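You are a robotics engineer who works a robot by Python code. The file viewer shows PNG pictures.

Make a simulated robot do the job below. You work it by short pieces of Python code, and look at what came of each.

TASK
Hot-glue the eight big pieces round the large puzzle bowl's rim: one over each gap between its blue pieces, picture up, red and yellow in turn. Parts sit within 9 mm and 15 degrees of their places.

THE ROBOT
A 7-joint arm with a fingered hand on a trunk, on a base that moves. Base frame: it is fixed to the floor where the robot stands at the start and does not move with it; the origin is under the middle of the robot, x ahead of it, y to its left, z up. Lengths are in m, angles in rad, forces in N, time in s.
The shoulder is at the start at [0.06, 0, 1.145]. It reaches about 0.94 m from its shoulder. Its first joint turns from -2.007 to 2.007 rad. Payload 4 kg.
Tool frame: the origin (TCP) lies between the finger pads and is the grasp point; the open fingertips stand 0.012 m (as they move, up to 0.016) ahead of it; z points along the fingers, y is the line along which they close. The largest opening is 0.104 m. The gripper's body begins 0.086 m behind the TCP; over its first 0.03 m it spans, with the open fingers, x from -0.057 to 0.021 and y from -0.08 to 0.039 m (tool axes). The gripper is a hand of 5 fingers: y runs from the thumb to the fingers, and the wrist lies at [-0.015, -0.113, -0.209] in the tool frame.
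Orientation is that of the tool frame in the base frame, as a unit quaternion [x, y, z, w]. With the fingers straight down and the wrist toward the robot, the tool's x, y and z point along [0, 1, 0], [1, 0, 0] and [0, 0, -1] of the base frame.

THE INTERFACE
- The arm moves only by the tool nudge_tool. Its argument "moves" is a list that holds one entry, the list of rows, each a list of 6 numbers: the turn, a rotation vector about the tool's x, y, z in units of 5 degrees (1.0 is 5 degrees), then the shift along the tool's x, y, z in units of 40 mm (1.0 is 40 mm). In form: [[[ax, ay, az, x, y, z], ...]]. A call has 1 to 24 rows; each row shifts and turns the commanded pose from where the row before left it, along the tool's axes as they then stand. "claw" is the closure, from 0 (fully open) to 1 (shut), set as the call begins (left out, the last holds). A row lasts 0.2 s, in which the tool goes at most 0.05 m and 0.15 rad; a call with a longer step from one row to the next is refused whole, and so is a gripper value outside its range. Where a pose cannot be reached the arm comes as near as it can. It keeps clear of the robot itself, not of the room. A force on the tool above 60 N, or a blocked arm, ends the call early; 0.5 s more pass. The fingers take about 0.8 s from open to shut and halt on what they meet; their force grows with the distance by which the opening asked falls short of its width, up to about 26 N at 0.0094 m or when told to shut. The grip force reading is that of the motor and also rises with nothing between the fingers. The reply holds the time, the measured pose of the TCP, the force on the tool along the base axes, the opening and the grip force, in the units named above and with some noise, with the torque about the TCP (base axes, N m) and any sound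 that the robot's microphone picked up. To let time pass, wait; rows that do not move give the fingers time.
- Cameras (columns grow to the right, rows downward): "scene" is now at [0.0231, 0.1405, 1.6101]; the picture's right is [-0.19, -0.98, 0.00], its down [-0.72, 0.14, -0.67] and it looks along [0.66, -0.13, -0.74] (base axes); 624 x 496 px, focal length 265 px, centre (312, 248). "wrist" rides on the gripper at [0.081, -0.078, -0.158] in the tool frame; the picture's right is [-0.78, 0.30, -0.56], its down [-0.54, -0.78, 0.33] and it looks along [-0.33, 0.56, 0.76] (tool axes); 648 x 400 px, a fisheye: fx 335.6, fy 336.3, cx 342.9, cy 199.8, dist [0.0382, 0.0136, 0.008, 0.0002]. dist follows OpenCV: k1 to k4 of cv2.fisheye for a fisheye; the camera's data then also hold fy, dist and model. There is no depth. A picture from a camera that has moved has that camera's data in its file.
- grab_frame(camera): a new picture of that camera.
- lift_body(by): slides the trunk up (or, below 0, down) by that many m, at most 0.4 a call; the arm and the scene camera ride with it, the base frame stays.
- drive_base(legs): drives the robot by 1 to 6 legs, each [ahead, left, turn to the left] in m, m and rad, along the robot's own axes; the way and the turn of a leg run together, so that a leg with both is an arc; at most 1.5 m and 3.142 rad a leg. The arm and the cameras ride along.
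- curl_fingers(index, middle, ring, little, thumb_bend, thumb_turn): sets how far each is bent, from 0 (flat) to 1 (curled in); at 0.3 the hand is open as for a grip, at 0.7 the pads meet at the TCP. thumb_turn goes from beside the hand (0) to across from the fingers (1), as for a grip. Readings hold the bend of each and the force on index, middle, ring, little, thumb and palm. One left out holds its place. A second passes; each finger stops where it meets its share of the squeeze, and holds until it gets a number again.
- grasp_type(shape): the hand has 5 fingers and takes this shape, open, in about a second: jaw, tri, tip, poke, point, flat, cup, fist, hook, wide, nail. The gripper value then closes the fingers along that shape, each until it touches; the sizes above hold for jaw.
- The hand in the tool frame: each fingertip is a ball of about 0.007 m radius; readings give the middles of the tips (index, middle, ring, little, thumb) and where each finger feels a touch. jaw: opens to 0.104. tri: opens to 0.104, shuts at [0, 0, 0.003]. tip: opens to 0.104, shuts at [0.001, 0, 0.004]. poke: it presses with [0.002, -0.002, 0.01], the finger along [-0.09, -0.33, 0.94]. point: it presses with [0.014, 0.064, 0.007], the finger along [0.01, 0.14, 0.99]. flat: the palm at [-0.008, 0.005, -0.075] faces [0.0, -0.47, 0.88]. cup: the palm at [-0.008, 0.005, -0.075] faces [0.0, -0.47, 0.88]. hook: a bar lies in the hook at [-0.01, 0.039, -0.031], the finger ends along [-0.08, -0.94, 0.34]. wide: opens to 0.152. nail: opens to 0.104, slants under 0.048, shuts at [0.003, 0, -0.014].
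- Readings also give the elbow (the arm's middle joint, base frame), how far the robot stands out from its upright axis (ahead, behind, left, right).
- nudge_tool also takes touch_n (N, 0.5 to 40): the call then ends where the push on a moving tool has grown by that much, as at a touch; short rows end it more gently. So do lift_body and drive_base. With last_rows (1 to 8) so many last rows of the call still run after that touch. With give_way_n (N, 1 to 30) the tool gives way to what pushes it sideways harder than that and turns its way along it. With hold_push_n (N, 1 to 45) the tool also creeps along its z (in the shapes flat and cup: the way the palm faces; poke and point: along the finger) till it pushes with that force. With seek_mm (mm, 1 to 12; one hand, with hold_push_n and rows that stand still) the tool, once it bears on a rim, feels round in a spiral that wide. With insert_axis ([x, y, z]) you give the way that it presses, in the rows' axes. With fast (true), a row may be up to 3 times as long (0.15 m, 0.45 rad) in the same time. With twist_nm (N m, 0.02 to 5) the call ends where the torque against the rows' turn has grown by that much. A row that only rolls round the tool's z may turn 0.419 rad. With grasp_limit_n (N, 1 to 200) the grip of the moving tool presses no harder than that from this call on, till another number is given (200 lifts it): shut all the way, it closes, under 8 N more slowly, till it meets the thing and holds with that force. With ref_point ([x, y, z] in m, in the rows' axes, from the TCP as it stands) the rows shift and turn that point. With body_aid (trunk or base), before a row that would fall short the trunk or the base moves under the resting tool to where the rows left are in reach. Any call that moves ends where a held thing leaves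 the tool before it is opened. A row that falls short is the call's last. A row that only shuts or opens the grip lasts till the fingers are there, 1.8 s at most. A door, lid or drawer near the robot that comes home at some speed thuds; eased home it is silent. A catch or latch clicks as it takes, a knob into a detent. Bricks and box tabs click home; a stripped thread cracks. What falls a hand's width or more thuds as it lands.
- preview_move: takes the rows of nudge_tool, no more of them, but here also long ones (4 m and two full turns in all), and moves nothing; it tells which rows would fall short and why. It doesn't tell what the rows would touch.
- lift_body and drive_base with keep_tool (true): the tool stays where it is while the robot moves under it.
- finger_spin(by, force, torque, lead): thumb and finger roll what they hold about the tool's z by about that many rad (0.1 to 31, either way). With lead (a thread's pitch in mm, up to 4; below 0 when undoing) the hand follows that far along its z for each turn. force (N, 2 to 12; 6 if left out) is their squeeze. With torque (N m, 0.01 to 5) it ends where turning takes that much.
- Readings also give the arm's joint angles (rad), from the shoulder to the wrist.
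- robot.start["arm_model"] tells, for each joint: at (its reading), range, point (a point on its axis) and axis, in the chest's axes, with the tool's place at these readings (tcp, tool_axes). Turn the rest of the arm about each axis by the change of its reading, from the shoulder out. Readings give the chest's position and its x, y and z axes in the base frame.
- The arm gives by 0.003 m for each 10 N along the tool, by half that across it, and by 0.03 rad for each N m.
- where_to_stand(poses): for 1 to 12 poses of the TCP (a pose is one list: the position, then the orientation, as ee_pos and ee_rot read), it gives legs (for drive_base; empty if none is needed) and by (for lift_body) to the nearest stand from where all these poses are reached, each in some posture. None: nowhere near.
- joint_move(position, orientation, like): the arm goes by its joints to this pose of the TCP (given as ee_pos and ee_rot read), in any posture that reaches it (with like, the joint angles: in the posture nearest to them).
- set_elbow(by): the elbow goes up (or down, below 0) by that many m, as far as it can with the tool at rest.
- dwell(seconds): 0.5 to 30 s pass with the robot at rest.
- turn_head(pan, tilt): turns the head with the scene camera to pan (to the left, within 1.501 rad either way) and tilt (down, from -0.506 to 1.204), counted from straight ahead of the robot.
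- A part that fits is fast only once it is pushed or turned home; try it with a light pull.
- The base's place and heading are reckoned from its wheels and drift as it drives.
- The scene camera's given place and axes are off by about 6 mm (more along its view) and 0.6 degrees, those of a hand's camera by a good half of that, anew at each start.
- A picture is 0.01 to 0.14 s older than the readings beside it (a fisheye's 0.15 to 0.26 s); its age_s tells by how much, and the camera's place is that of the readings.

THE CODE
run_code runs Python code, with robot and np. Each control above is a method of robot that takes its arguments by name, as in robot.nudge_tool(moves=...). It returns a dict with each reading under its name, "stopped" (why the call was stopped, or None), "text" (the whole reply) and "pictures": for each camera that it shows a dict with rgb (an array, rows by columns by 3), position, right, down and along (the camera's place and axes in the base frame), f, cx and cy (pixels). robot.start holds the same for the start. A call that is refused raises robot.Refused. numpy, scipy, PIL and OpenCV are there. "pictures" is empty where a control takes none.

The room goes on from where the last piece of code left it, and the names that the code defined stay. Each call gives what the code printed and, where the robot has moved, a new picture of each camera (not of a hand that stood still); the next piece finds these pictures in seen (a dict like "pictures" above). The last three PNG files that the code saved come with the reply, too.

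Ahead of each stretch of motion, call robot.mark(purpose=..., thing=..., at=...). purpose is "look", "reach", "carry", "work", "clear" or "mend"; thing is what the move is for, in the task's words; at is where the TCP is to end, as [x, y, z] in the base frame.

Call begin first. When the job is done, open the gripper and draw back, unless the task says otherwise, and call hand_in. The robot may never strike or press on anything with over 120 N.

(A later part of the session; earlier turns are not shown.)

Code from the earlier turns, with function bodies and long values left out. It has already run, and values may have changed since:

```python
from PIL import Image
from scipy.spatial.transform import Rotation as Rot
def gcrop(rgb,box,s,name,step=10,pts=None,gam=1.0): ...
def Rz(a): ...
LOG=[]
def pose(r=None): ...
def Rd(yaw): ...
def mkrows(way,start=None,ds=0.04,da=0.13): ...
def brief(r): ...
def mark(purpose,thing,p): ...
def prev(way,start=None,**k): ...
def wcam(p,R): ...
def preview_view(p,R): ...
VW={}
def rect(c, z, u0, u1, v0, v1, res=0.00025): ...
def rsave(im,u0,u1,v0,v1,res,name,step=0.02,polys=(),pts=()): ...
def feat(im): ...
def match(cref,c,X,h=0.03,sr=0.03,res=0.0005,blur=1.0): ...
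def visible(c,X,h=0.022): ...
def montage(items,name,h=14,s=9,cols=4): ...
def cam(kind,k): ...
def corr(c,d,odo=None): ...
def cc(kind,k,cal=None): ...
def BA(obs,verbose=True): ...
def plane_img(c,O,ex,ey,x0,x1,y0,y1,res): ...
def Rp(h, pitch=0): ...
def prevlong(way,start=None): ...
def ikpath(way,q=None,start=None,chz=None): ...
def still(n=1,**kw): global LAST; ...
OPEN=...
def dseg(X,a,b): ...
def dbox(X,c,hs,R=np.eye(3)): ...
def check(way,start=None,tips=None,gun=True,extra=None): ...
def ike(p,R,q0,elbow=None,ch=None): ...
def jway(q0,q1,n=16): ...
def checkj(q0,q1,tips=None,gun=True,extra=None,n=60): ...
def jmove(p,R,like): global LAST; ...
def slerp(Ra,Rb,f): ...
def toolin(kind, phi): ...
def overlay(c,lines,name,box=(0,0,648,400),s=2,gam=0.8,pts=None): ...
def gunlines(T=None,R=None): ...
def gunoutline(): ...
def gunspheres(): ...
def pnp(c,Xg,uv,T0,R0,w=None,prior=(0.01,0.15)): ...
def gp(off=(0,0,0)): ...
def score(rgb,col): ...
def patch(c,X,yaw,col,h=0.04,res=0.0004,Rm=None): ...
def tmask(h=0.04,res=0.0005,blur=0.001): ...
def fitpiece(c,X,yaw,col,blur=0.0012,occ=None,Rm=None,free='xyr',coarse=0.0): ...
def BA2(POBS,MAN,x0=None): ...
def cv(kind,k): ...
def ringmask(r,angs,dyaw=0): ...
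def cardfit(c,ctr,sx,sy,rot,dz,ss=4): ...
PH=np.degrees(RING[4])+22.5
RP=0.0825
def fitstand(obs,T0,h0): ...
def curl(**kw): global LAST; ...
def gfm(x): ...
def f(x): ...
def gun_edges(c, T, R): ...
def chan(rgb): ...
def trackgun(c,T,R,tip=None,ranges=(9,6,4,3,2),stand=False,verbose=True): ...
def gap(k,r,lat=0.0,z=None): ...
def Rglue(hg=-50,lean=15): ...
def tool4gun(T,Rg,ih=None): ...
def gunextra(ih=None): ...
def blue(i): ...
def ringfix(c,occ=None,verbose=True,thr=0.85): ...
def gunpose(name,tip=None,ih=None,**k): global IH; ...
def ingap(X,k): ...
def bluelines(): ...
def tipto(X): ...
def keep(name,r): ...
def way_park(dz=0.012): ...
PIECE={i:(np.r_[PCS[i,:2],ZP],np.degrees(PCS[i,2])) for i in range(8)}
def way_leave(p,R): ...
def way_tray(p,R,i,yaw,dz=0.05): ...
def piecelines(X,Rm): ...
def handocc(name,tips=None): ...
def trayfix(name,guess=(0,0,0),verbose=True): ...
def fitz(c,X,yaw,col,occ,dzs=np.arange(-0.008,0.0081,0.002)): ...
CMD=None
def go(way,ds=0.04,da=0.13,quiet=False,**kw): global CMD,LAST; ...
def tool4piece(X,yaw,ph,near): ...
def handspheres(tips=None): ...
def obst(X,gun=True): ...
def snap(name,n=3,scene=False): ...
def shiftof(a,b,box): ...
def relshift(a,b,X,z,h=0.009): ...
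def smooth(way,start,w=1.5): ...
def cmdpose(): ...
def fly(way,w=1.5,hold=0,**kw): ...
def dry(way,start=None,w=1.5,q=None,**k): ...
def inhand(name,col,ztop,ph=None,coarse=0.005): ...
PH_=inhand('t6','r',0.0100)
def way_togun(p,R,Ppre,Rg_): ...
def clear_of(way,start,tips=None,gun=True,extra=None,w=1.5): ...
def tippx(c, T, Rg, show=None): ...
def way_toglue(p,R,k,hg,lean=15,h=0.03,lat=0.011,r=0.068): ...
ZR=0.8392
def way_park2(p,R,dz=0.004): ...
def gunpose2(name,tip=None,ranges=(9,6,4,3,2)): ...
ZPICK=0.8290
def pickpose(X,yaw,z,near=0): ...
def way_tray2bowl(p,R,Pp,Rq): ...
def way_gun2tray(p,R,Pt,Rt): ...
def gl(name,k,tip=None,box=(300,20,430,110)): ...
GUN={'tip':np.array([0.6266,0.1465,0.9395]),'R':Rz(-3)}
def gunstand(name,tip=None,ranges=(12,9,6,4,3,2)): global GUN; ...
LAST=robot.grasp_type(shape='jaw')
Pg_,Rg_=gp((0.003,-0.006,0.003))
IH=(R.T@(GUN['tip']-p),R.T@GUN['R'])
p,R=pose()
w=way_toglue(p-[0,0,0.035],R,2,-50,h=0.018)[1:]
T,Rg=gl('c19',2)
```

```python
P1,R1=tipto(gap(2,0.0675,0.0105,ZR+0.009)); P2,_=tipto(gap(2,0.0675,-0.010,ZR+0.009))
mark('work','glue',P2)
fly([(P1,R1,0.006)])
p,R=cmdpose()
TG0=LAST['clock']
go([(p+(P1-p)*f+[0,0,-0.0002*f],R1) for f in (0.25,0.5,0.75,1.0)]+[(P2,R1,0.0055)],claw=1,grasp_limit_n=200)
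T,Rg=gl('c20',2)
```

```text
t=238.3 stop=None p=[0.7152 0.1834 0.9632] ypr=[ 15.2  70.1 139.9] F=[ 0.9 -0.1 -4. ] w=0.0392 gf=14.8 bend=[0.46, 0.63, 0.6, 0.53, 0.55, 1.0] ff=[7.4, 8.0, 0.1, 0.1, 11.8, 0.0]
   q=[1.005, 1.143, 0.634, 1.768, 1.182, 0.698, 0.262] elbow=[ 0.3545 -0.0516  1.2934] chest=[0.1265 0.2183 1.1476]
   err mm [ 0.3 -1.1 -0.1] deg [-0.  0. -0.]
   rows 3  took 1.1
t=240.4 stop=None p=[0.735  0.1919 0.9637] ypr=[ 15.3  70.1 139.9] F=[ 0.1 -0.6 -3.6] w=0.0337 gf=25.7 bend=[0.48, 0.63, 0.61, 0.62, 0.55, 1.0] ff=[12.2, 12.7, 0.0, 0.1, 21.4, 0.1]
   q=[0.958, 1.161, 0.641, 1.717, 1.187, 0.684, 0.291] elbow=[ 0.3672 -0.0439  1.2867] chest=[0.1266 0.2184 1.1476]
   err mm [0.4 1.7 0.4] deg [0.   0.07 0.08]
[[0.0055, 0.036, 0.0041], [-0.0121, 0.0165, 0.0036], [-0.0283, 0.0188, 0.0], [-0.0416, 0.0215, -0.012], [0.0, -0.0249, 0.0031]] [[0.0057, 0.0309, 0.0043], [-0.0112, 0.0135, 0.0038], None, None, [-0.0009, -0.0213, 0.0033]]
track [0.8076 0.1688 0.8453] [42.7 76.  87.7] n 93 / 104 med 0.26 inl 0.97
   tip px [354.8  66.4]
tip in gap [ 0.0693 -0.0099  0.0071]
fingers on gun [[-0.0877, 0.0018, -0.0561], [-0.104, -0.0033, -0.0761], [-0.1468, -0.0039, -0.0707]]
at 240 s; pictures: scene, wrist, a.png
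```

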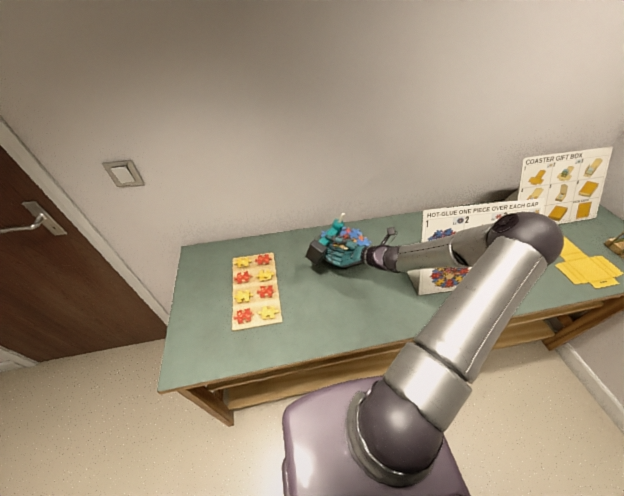

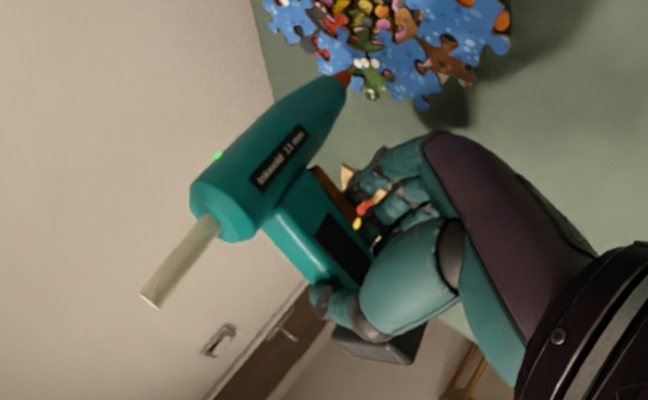

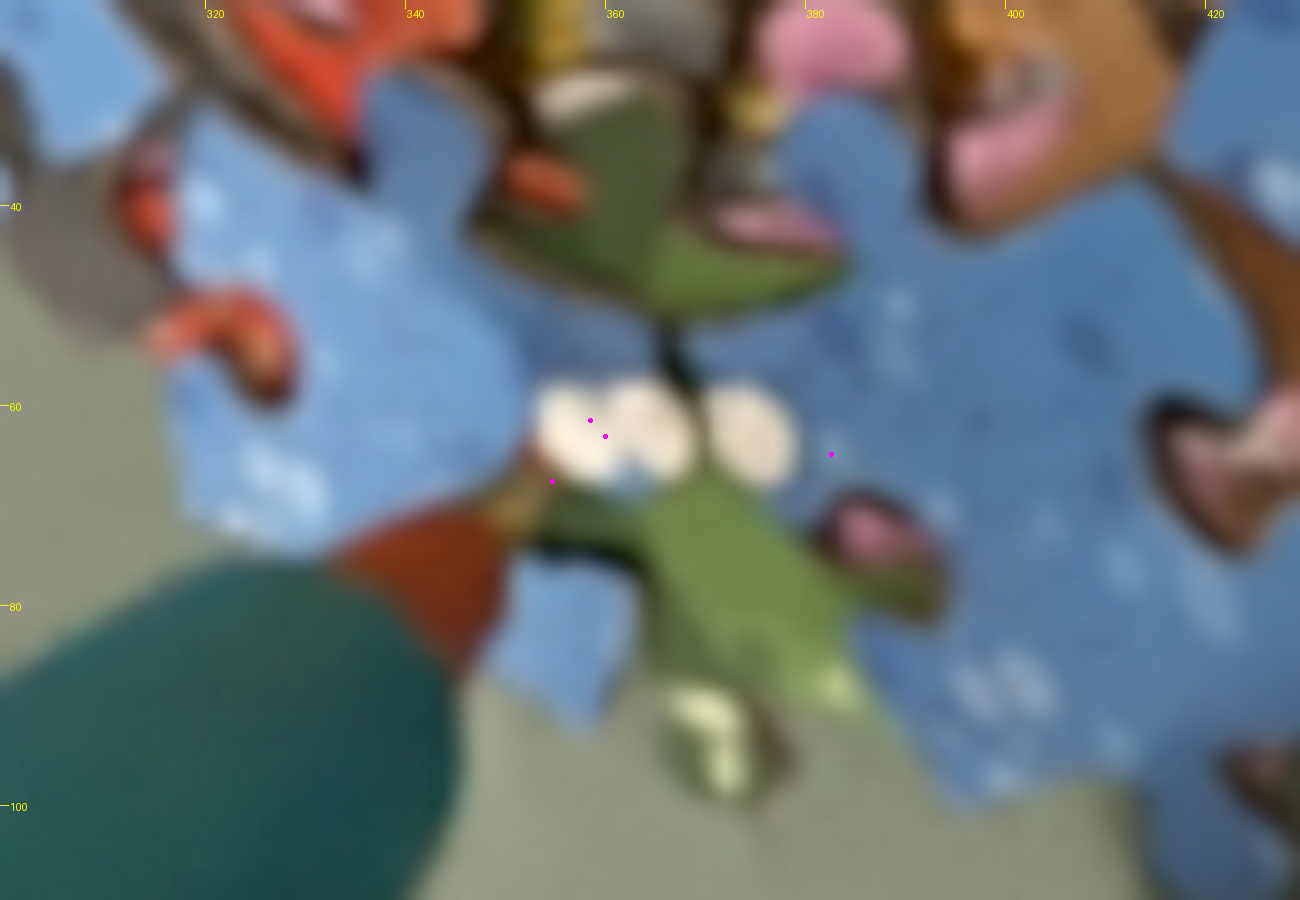

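```python
def way_park3(p,R,Pn,Rn):
    return [(p+[-0.002,0,0.006],R,0.006),(p+[-0.025,0,0.03],slerp(R,Rn,0.03),0.04),((p+Pn)/2+[0,0,0.06],slerp(R,Rn,0.5),0.07,0.26),(Pn+[0.012,0,0.028],slerp(R,Rn,0.96),0.07,0.26),(Pn,Rn,0.02)]
def shape(s):
    global LAST
    LAST=robot.grasp_type(shape=s); LOG.append(LAST); brief(LAST)
TDAB=240.0
PSETD=(np.array([0.5048,0.1437,0.8728]),Rg_)
mark('carry','glue gun',PSETD[0])
fly(way_park3(*pose(),*PSETD),claw=1,grasp_limit_n=14)
snap('c21',1)
T,Rg=gunpose2('c21'); e=Rot.from_matrix(Rg).as_euler('ZYX',degrees=True)
zb=(T+np.array([[s,y,-0.1395] for s in(-0.153,-0.067) for y in(-0.024,0.024)])@Rg.T)[:,2]; print('base corners z',zb)
if not LAST['stopped'] and abs(e[1])<7 and abs(e[2])<7 and zb.min()<0.8045:
    GUN={'tip':np.r_[T[:2],0.9395],'R':Rz(e[0])}
    Pt,Rt=pickpose(*PIECE[1],0.85)
    mark('reach','red piece',Pt)
    fly(way_gun2tray(*pose(),Pt,Rt),claw=0,grasp_limit_n=200)
    shape('tri')
    snap('c22',2,scene=True)
    d,ob=trayfix('c22')
print('age',LAST['clock']-TDAB)
```

```text
t=243.2 stop=None p=[0.5037 0.143  0.8753] ypr=[  5.6 -10.7  75. ] F=[ 0.1 -0.9 -1.8] w=0.0372 gf=14.0 bend=[0.47, 0.65, 0.61, 0.62, 0.55, 1.0] ff=[7.1, 6.9, 0.1, 0.0, 14.0, 0.1]
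   q=[1.517, 1.504, 0.641, 1.758, 0.56, 1.014, -1.396] elbow=[ 0.2031 -0.1315  1.1742] chest=[0.1256 0.2176 1.1491]
   err mm [-1.1 -0.7  2.5] deg [ 0.3  -0.02  0.25]
   rows 11 fast took 2.8
track [0.6201 0.1525 0.9438] [ 2.  -1.4 -1.1] n 95 / 104 med 0.25 inl 0.98
   tip px [355.4  68.5]
base corners z [0.8011 0.8003 0.8032 0.8023]
t=247.5 stop=None p=[0.8185 0.4181 0.8476] ypr=[-1.   0.2 -0.3] F=[ 0.3 -0.   0.5] w=0.1038 gf=0.0 bend=[0.3, 0.3, 0.3, 0.3, 0.33, 0.97] ff=[0.0, 0.0, 0.0, 0.0, 0.0, 0.0]
   q=[-0.539, 1.115, -0.323, 1.292, 0.002, 0.171, 0.494] elbow=[0.4515 0.377  1.3041] chest=[0.1268 0.2197 1.1486]
   err mm [-1.1 -0.6 -2.4] deg [-0.27  0.21 -0.1 ]
   rows 14 fast took 4.3
t=248.4 stop=None p=[0.8184 0.4181 0.8476] ypr=[-1.   0.1 -0.2] F=[ 0.   0.3 -0.7] w=0.1031 gf=0.1 bend=[0.31, 0.3, 0.92, 0.92, 0.3, 0.97] ff=[0.0, 0.1, 0.1, 0.0, 0.0, 0.1]
   q=[-0.541, 1.115, -0.325, 1.292, 0.002, 0.171, 0.494] elbow=[0.4515 0.377  1.3041] chest=[0.1268 0.2198 1.1486]
{0: ([2.0, -1.0], np.float64(0.4), np.float64(0.93)), 1: ([2.4, -1.0], np.float64(0.3), np.float64(0.89)), 2: ([1.4, -1.1], np.float64(0.6), np.float64(0.81)), 3: ([3.1, 0.8], np.float64(0.6), np.float64(0.73))} offset [ 2.3408 -0.792  -0.9389] rms 1.16
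age 8.400000000000006
at 248 s; pictures: scene, wrist
```

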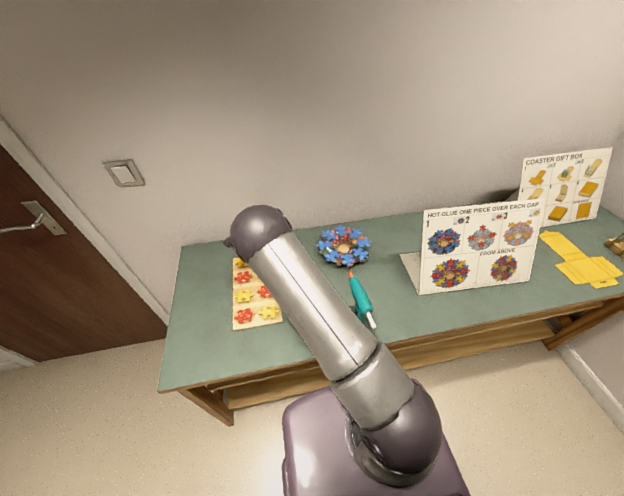

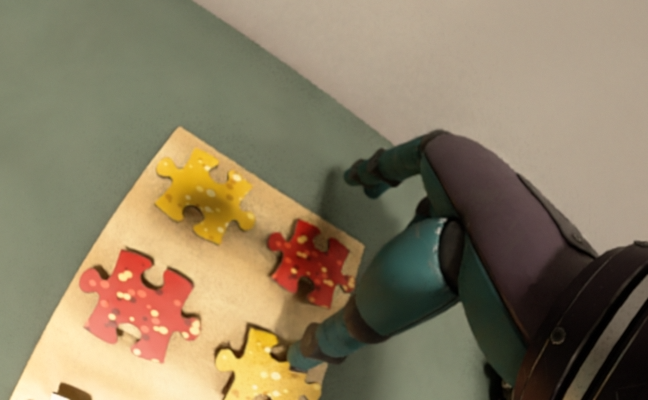

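```python
X=ob[1][0]+[-0.001,0.001,0]
Pt,Rt=pickpose(X,ob[1][1],ZPICK)
mark('reach','red piece',Pt)
p,R=cmdpose()
go([(p+(Pt-p)*[0.6,0.6,0.2],Rt),(p+(Pt-p)*[1,1,0.6],Rt),(Pt,Rt)],claw=0.52,grasp_limit_n=200)
print(LAST['fingertips'])
still(1,claw=1,grasp_limit_n=7); print(LAST['fingertips'],LAST.get('touch'))
snap('c23',2)
ph=inhand('c23','r',0.010,PH_)
print('age',LAST['clock']-TDAB)
```

```text
t=249.7 stop=None p=[0.8226 0.4187 0.828 ] ypr=[-0.4  0.3 -0.2] F=[ 0.3 -1.  -0.2] w=0.0513 gf=0.0 bend=[0.51, 0.52, 0.95, 0.96, 0.52, 1.0] ff=[0.1, 0.1, 0.1, 0.1, 0.0, 0.1]
   q=[-0.532, 1.159, -0.318, 1.267, 0.002, 0.15, 0.492] elbow=[0.4594 0.3799 1.2867] chest=[0.1268 0.2198 1.1486]
   err mm [ 1.6  0.  -1. ] deg [-0.2   0.3   0.16]
[[0.0085, 0.0307, 0.0041], [-0.0089, 0.0315, 0.0041], [-0.0246, -0.0076, -0.0569], [-0.0356, -0.0077, -0.0622], [0.0001, -0.035, 0.0045]]
t=250.9 stop=None p=[0.8209 0.4187 0.83  ] ypr=[-0.4  0.3 -0.2] F=[-0.7  1.6  2.8] w=0.0289 gf=5.9 bend=[0.62, 0.59, 0.97, 0.98, 0.57, 1.0] ff=[2.3, 2.2, 0.0, 0.0, 4.7, 0.1]
   q=[-0.532, 1.157, -0.316, 1.267, 0.002, 0.152, 0.492] elbow=[0.4586 0.3785 1.285 ] chest=[0.1264 0.2197 1.1487]
[[0.0077, 0.0179, 0.0041], [-0.0091, 0.021, 0.0037], [-0.0256, -0.0065, -0.0579], [-0.0354, -0.0078, -0.0643], [0.0005, -0.026, 0.0029]] [[0.0083, 0.0178, 0.0114], [-0.0077, 0.0189, 0.0106], None, None, [-0.0024, -0.0271, 0.0108]]
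in hand [ 0.0009 -0.0064  0.01  ] -2.4 0.93 0.55
age 10.900000000000006
at 251 s; pictures: scene, wrist
```

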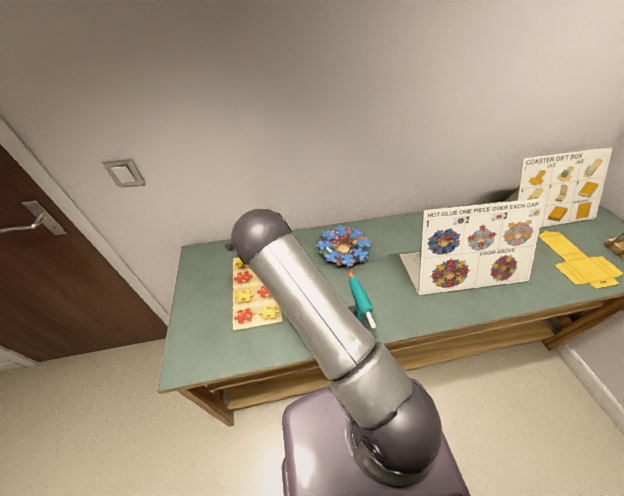

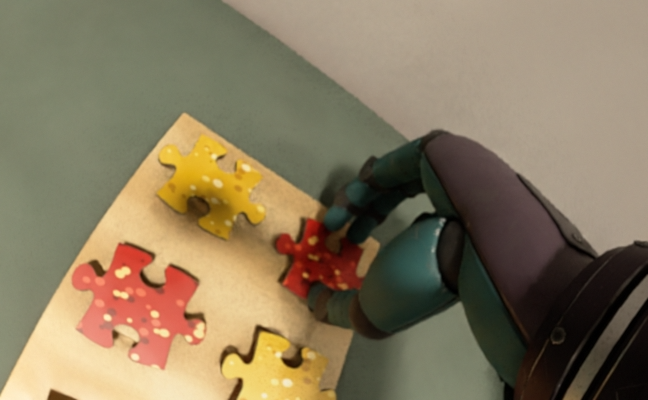

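```python
def flyfrom(st,way,w=1.5,**kw):
    global LAST,CMD
    path=smooth(way,st,w); rows=mkrows(path,start=st,ds=1,da=9); A_=np.array(rows)
    if (np.linalg.norm(A_[:,3:],axis=1)*0.04>0.0495).any() or (np.radians(np.linalg.norm(A_[:,:3],axis=1)*5)>0.149).any(): kw['fast']=True
    t0=LAST['clock']; r=robot.nudge_tool(moves=[rows],**kw); LAST=r; LOG.append(r)
    CMD=None if r['stopped'] else (np.array(way[-1][0],float),way[-1][1]); brief(r); p,R=pose()
    print('   err mm',((p-np.array(way[-1][0]))*1000).round(1),'rows',len(rows),'took',round(r['clock']-t0,1)); return r
pf,Rf=pose(LOG[-2]); st=((pf+Pt)/2,slerp(Rf,Rt,0.5))
Pp,Rq=tool4piece(gap(2,RP),PH+90,ph,16); Pp[2]=0.852
mark('carry','red piece',Pp)
flyfrom(st,way_tray2bowl(*st,Pp,Rq))
print(LAST['fingertips'],LAST.get('touch'))
snap('c24',2)
c=cv('W','c24'); D=ringfix(c,handocc('c24'),thr=0.8)
r=fitpiece(c,gap(2,RP,0,0.8412),PH+90,'r',occ=handocc('c24'),coarse=0.004,blur=0.0007); print(ingap(r[0],2),r[1]-PH-90,r[2:])
overlay(c,bluelines()+[piecelines(gap(2,RP,0,0.8412),Rz(PH+90))],'a.png',box=(200,100,520,400),s=4)
print('age',LAST['clock']-TDAB)
```

```text
t=253.1 stop=None p=[0.8005 0.1772 0.8523] ypr=[13.5 -0.2  0. ] F=[-0.8  1.   1.2] w=0.0298 gf=6.8 bend=[0.62, 0.59, 1.0, 1.0, 0.57, 1.0] ff=[2.7, 2.6, 0.0, 0.0, 6.6, 0.0]
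   q=[0.443, 1.061, 0.426, 1.461, -0.361, 0.096, -0.223] elbow=[0.4597 0.0866 1.3197] chest=[0.1259 0.2202 1.1482]
   err mm [-0.4 -2.1  0.3] rows 9 took 2.2
[[0.0094, 0.018, 0.004], [-0.0079, 0.0212, 0.0047], [-0.0249, -0.004, -0.0666], [-0.0377, -0.0049, -0.072], [0.0005, -0.026, 0.0029]] [[0.0112, 0.0184, 0.0105], [-0.0071, 0.0194, 0.0115], None, None, [-0.0013, -0.0269, 0.0111]]
ring offsets [[6.0, -1.8, 2.3, 0.3, 0.9]]
[ 0.0795 -0.0002  0.0029] 1.561622865684683 (np.float64(0.9263117045019597), np.float64(0.6125865121519395))
age 13.099999999999994
at 253 s; pictures: scene, wrist, a.png
```

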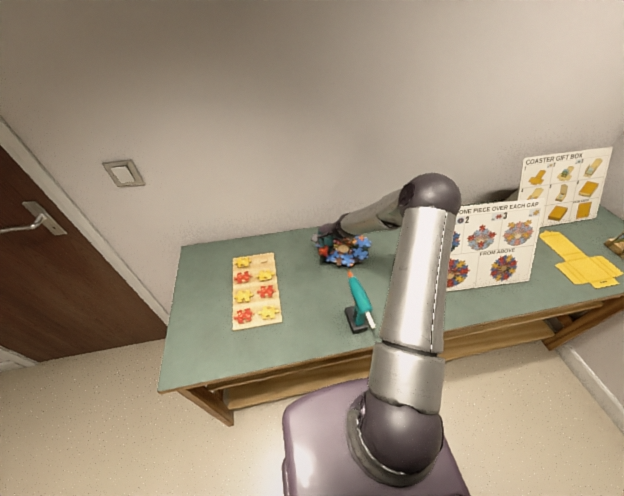

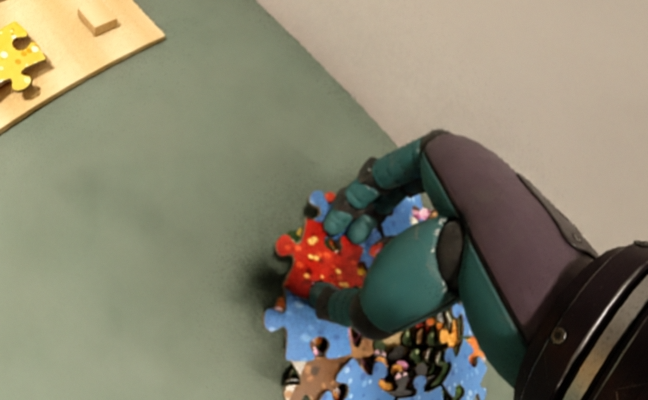

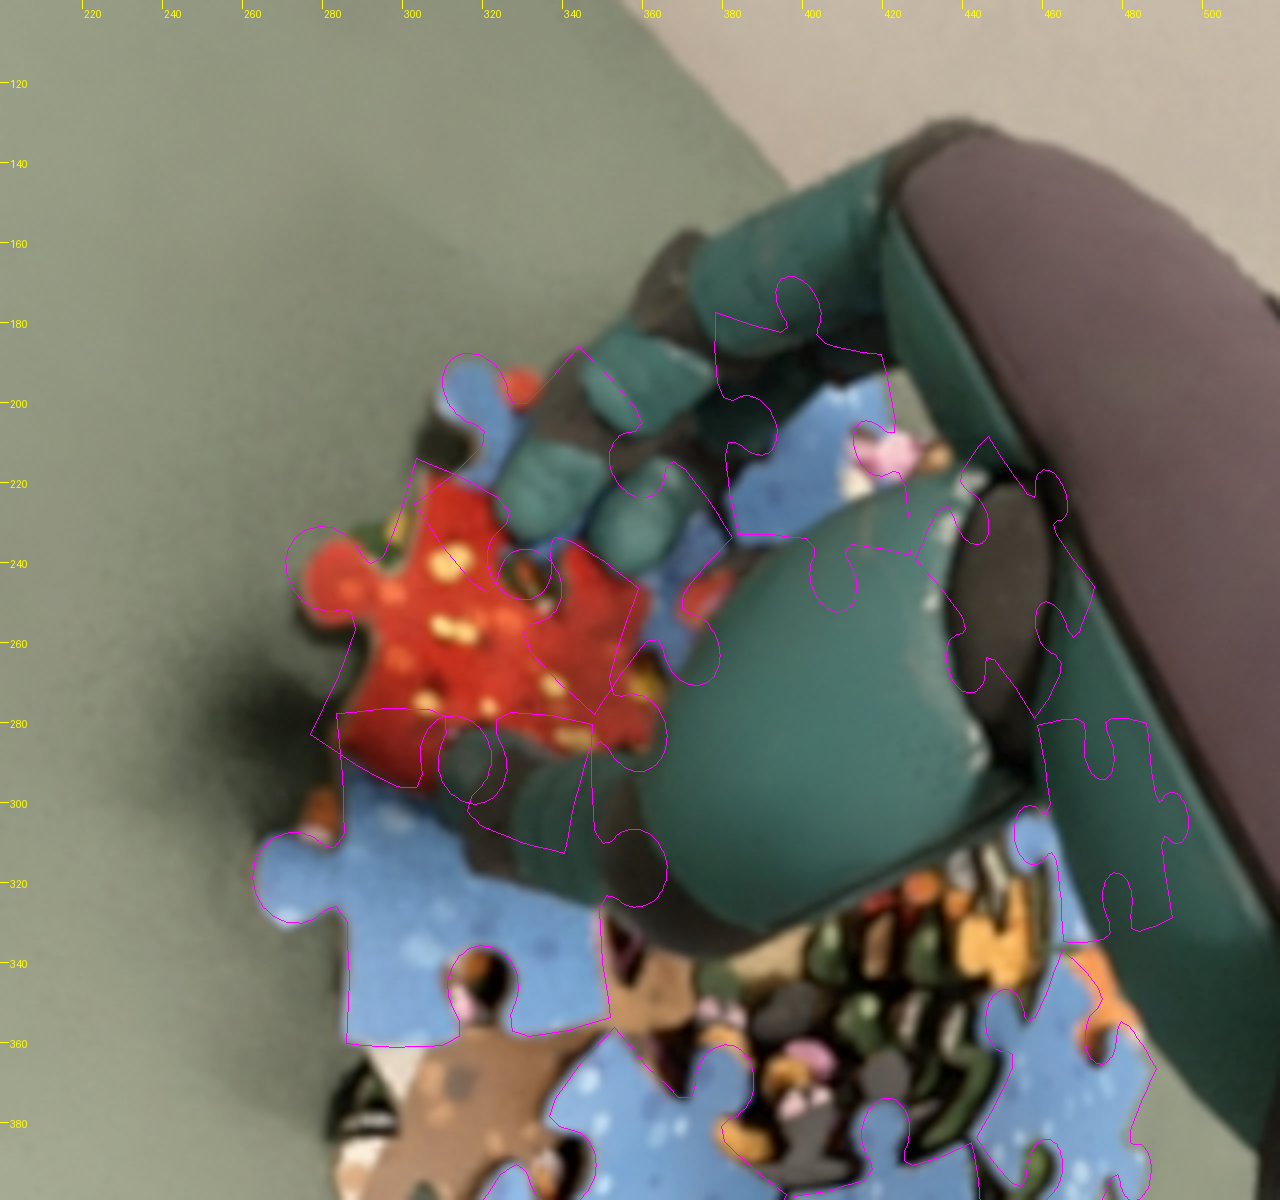

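```python
def rel(dps,**kw):
    global LAST,CMD
    p,R=pose(); rows=[[0,0,0]+[float(x) for x in R.T@np.array(d_,float)/0.04] for d_ in dps]
    r=robot.nudge_tool(moves=[rows],**kw); LAST=r; LOG.append(r); brief(r)
    if CMD is not None: CMD=None if r['stopped'] else (CMD[0]+np.sum(dps,0),CMD[1])
    return r
def dwell(s):
    global LAST
    LAST=robot.dwell(seconds=s); LOG.append(LAST); brief(LAST)
er=Rz(PH+90)@[1,0,0]
mark('work','red piece',pose()[0]+er*0.0025+[0,0,-0.002])
rel([er*0.0025,[0,0,-0.0012],[0,0,-0.0012]])
print(LAST['fingertips'],LAST.get('touch'))
def look(name,k,col):
    snap(name,2); c=cv('W',name); occ=handocc(name); ringfix(c,occ,thr=0.8)
    r=fitpiece(c,gap(k,RP,0,0.8412),PH+45*k,col,occ=occ,coarse=0.004,blur=0.0007)
    if r: print('piece in gap',ingap(r[0],k)[:2],round(r[1]-PH-45*k,1),np.round(r[2:],2))
    overlay(c,bluelines()+[piecelines(gap(k,RP,0,0.8412),Rz(PH+45*k))],'a.png',box=(200,100,520,400),s=4); return r
look('c25',2,'r'); print('age',LAST['clock']-TDAB)
```

```text
t=254.0 stop=None p=[0.8007 0.1787 0.8511] ypr=[13.5 -0.1 -0.1] F=[-0.6 -1.7  4.9] w=0.0299 gf=7.2 bend=[0.62, 0.59, 1.0, 1.0, 0.58, 1.0] ff=[2.0, 3.4, 0.1, 0.0, 7.9, 0.0]
   q=[0.431, 1.059, 0.415, 1.461, -0.358, 0.091, -0.218] elbow=[0.4616 0.0902 1.3203] chest=[0.1255 0.22   1.1482]
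[[0.0087, 0.0172, 0.0032], [-0.0085, 0.0209, 0.0029], [-0.0249, -0.004, -0.0666], [-0.0377, -0.0049, -0.072], [-0.0012, -0.0258, 0.0033]] [[0.0096, 0.0184, 0.0106], [-0.0083, 0.0191, 0.0106], None, None, [-0.002, -0.0287, 0.0112]]
ring offsets [[6.0, 1.2, 0.4, 0.4, 0.9]]
piece in gap [ 0.0818 -0.0001] 2.0 [0.93 0.6 ]
age 14.0
at 254 s; pictures: scene, wrist, a.png
```

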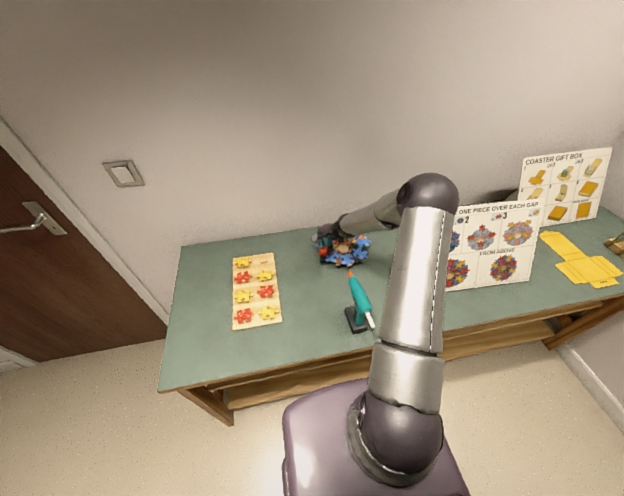

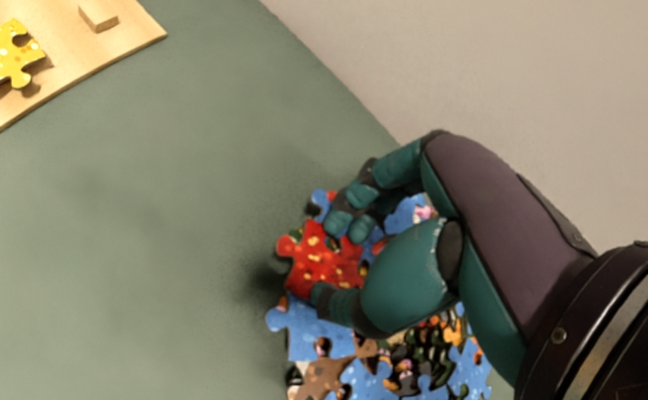

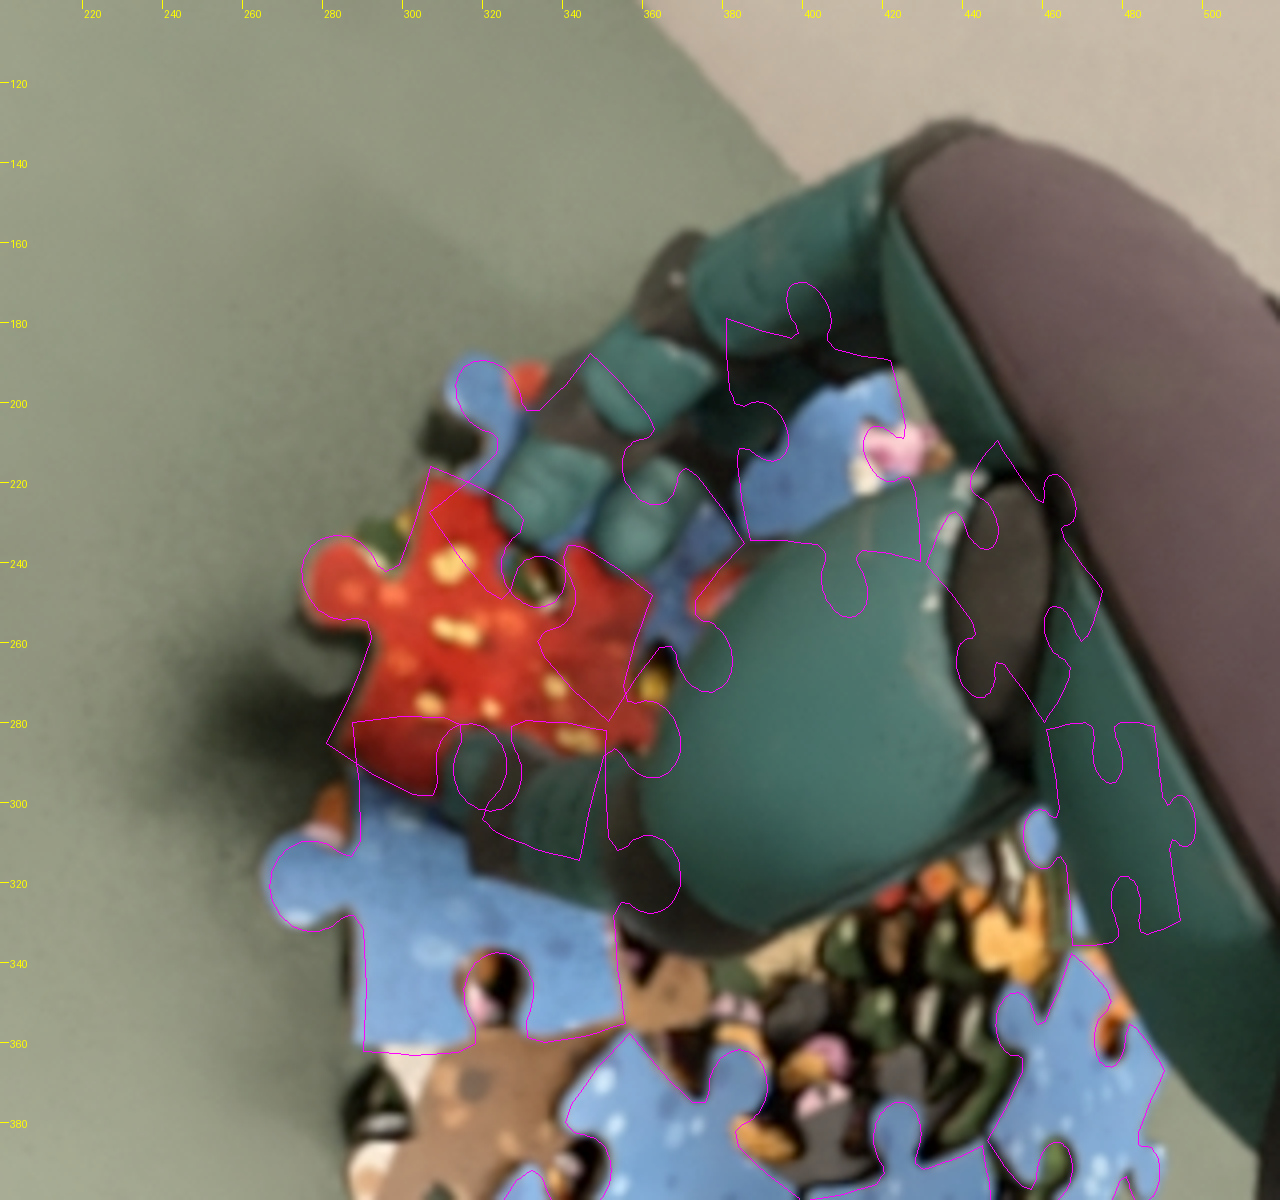

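```python
rel([[0,0,-0.001]])
dwell(30)
print(LAST['text'])
look('c26',2,'r'); print('age',LAST['clock']-TDAB)
```

```text
t=254.6 stop=None p=[0.8001 0.181  0.8498] ypr=[13.5 -0.1 -0.1] F=[-0.6 -1.6  5.3] w=0.0303 gf=6.7 bend=[0.62, 0.6, 1.0, 1.0, 0.56, 1.0] ff=[1.6, 4.2, 0.0, 0.0, 8.8, 0.0]
   q=[0.428, 1.061, 0.412, 1.459, -0.358, 0.093, -0.216] elbow=[0.4632 0.091  1.3202] chest=[0.1254 0.2201 1.1482]
t=284.6 stop=None p=[0.8002 0.1811 0.8497] ypr=[13.5 -0.1 -0.1] F=[-1.  -1.3  5.2] w=0.0304 gf=7.1 bend=[0.63, 0.6, 1.0, 1.0, 0.56, 1.0] ff=[1.6, 4.3, 0.1, 0.1, 8.9, 0.0]
   q=[0.428, 1.061, 0.414, 1.459, -0.358, 0.093, -0.216] elbow=[0.4626 0.0915 1.3176] chest=[0.1275 0.2188 1.1466]
clock: 284.6
ee_pos: [0.8196, -0.0359, 0.8497]
ee_rot: [0.718, 0.696, 0.0, 0.001]
contact_force: [-1.3, -1.0, 5.2]
mean force: [-1.42, -0.78, 5.85]
ft_torque: [-0.05, 0.1, -0.04]
grip_width: 0.0304
grasp_force: 7.1
shape: tri
bend: [0.63, 0.6, 1.0, 1.0, 0.56, 1.0]
finger forces: [1.6, 4.3, 0.1, 0.1, 8.9, 0.0]
fingertips: [[0.0087, 0.0172, 0.0032], [-0.0085, 0.0209, 0.0029], [-0.0249, -0.004, -0.0666], [-0.0377, -0.0049, -0.072], [-0.0005, -0.0256, 0.0025]]
touch: [[0.0118, 0.017, 0.0105], [-0.0079, 0.0191, 0.0097], -, -, [-0.0018, -0.0277, 0.0107]]
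joint angles: [0.428, 1.061, 0.414, 1.459, -0.358, 0.093, -0.216]
elbow: [0.4704, -0.0335, 1.3176]
trunk travel left (down, up): [-0.729, 0.261]
robot x, y, heading: [0.1764, 0.1813, -0.272]
stands out: [0.739, 0.276, 0.276, 0.276]
chest position: [0.1806, 0.1775, 1.1466]
chest axes: [[0.964, -0.2659, -0.0014], [0.2659, 0.964, 0.0], [0.0013, -0.0003, 1.0]]
head pan, tilt: [-0.194, 0.829]
ring offsets []
piece in gap [0.0832 0.0013] 1.4 [0.93 0.57]
age 44.60000000000002
at 285 s; pictures: scene, wrist, a.png
```

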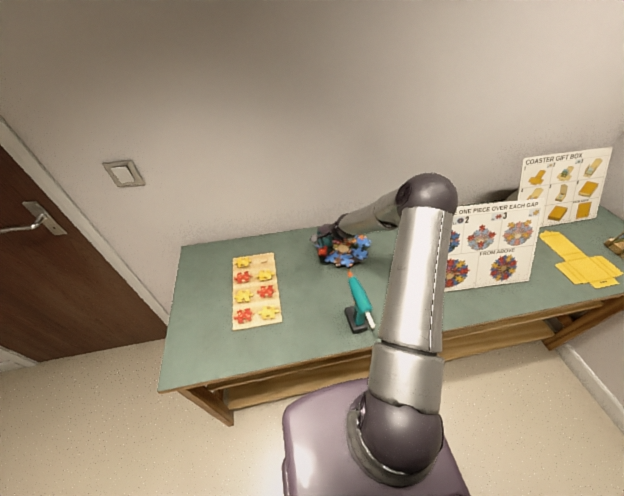

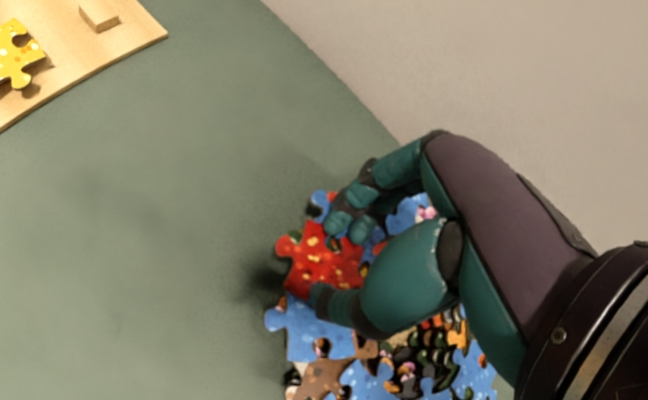

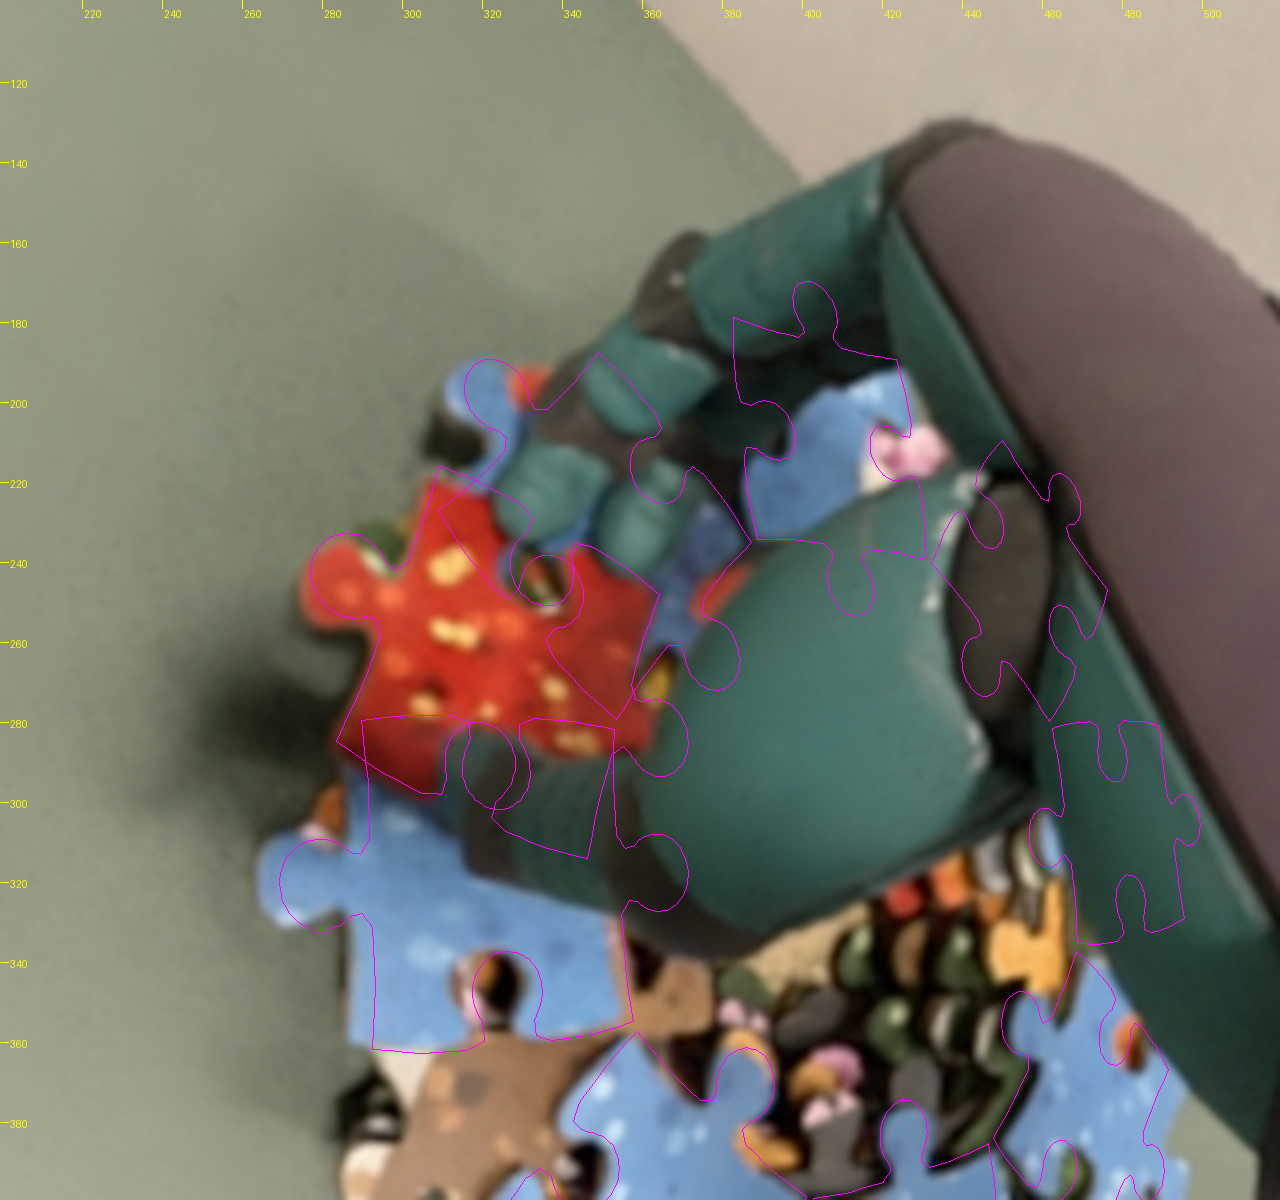

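```python
mark('work','red piece',pose()[0]+[0,0,0.007])
rel([[0,0,0.0014]]*3+[[0,0,0]]*3); print(LAST.get('mean force'))
look('c27',2,'r')
rel([[0,0,0.0012]]*3+[[0,0,0]]*3); print(LAST.get('mean force'))
look('c28',2,'r')
print(LAST['fingertips'],LAST.get('touch'))
Image.fromarray(np.hstack([np.array(gcrop(VW[n]['rgb'],(240,170,520,400),2.5,'b.png',step=20)) for n in ('c27','c28')])).save('b.png')
```

```text
t=285.9 stop=None p=[0.8006 0.1806 0.8519] ypr=[13.5 -0.2  0. ] F=[ 0.5 -2.5  0.1] w=0.0303 gf=6.7 bend=[0.62, 0.59, 1.0, 1.0, 0.58, 1.0] ff=[2.8, 2.5, 0.0, 0.0, 7.1, 0.0]
   q=[0.433, 1.056, 0.417, 1.464, -0.358, 0.093, -0.218] elbow=[0.462  0.0895 1.3212] chest=[0.1262 0.2192 1.1488]
[-0.47, -2.13, 0.66]
ring offsets [[6.0, -0.2, 2.6, 0.3, 0.9]]
piece in gap [ 0.0832 -0.0004] 1.5 [0.93 0.58]
t=287.2 stop=None p=[0.8    0.1799 0.8541] ypr=[13.5 -0.2  0. ] F=[ 0.1  0.  -1.4] w=0.0302 gf=7.0 bend=[0.62, 0.59, 1.0, 1.0, 0.58, 1.0] ff=[2.6, 2.3, 0.0, 0.0, 6.8, 0.0]
   q=[0.435, 1.049, 0.421, 1.468, -0.356, 0.096, -0.218] elbow=[0.46   0.0901 1.3223] chest=[0.1263 0.2194 1.1488]
[0.22, -0.63, -1.81]
ring offsets [[6.0, 0.4, 2.1, 0.2, 0.9]]
piece in gap [ 0.0814 -0.0022] 1.4 [0.92 0.63]
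[[0.0082, 0.0182, 0.0028], [-0.0082, 0.0208, 0.0032], [-0.0249, -0.004, -0.0666], [-0.0377, -0.0049, -0.072], [-0.0008, -0.0251, 0.0032]] [[0.0104, 0.0175, 0.0104], [-0.0087, 0.0194, 0.0112], None, None, [-0.0006, -0.028, 0.0112]]
at 287 s; pictures: scene, wrist, a.png, b.png
```

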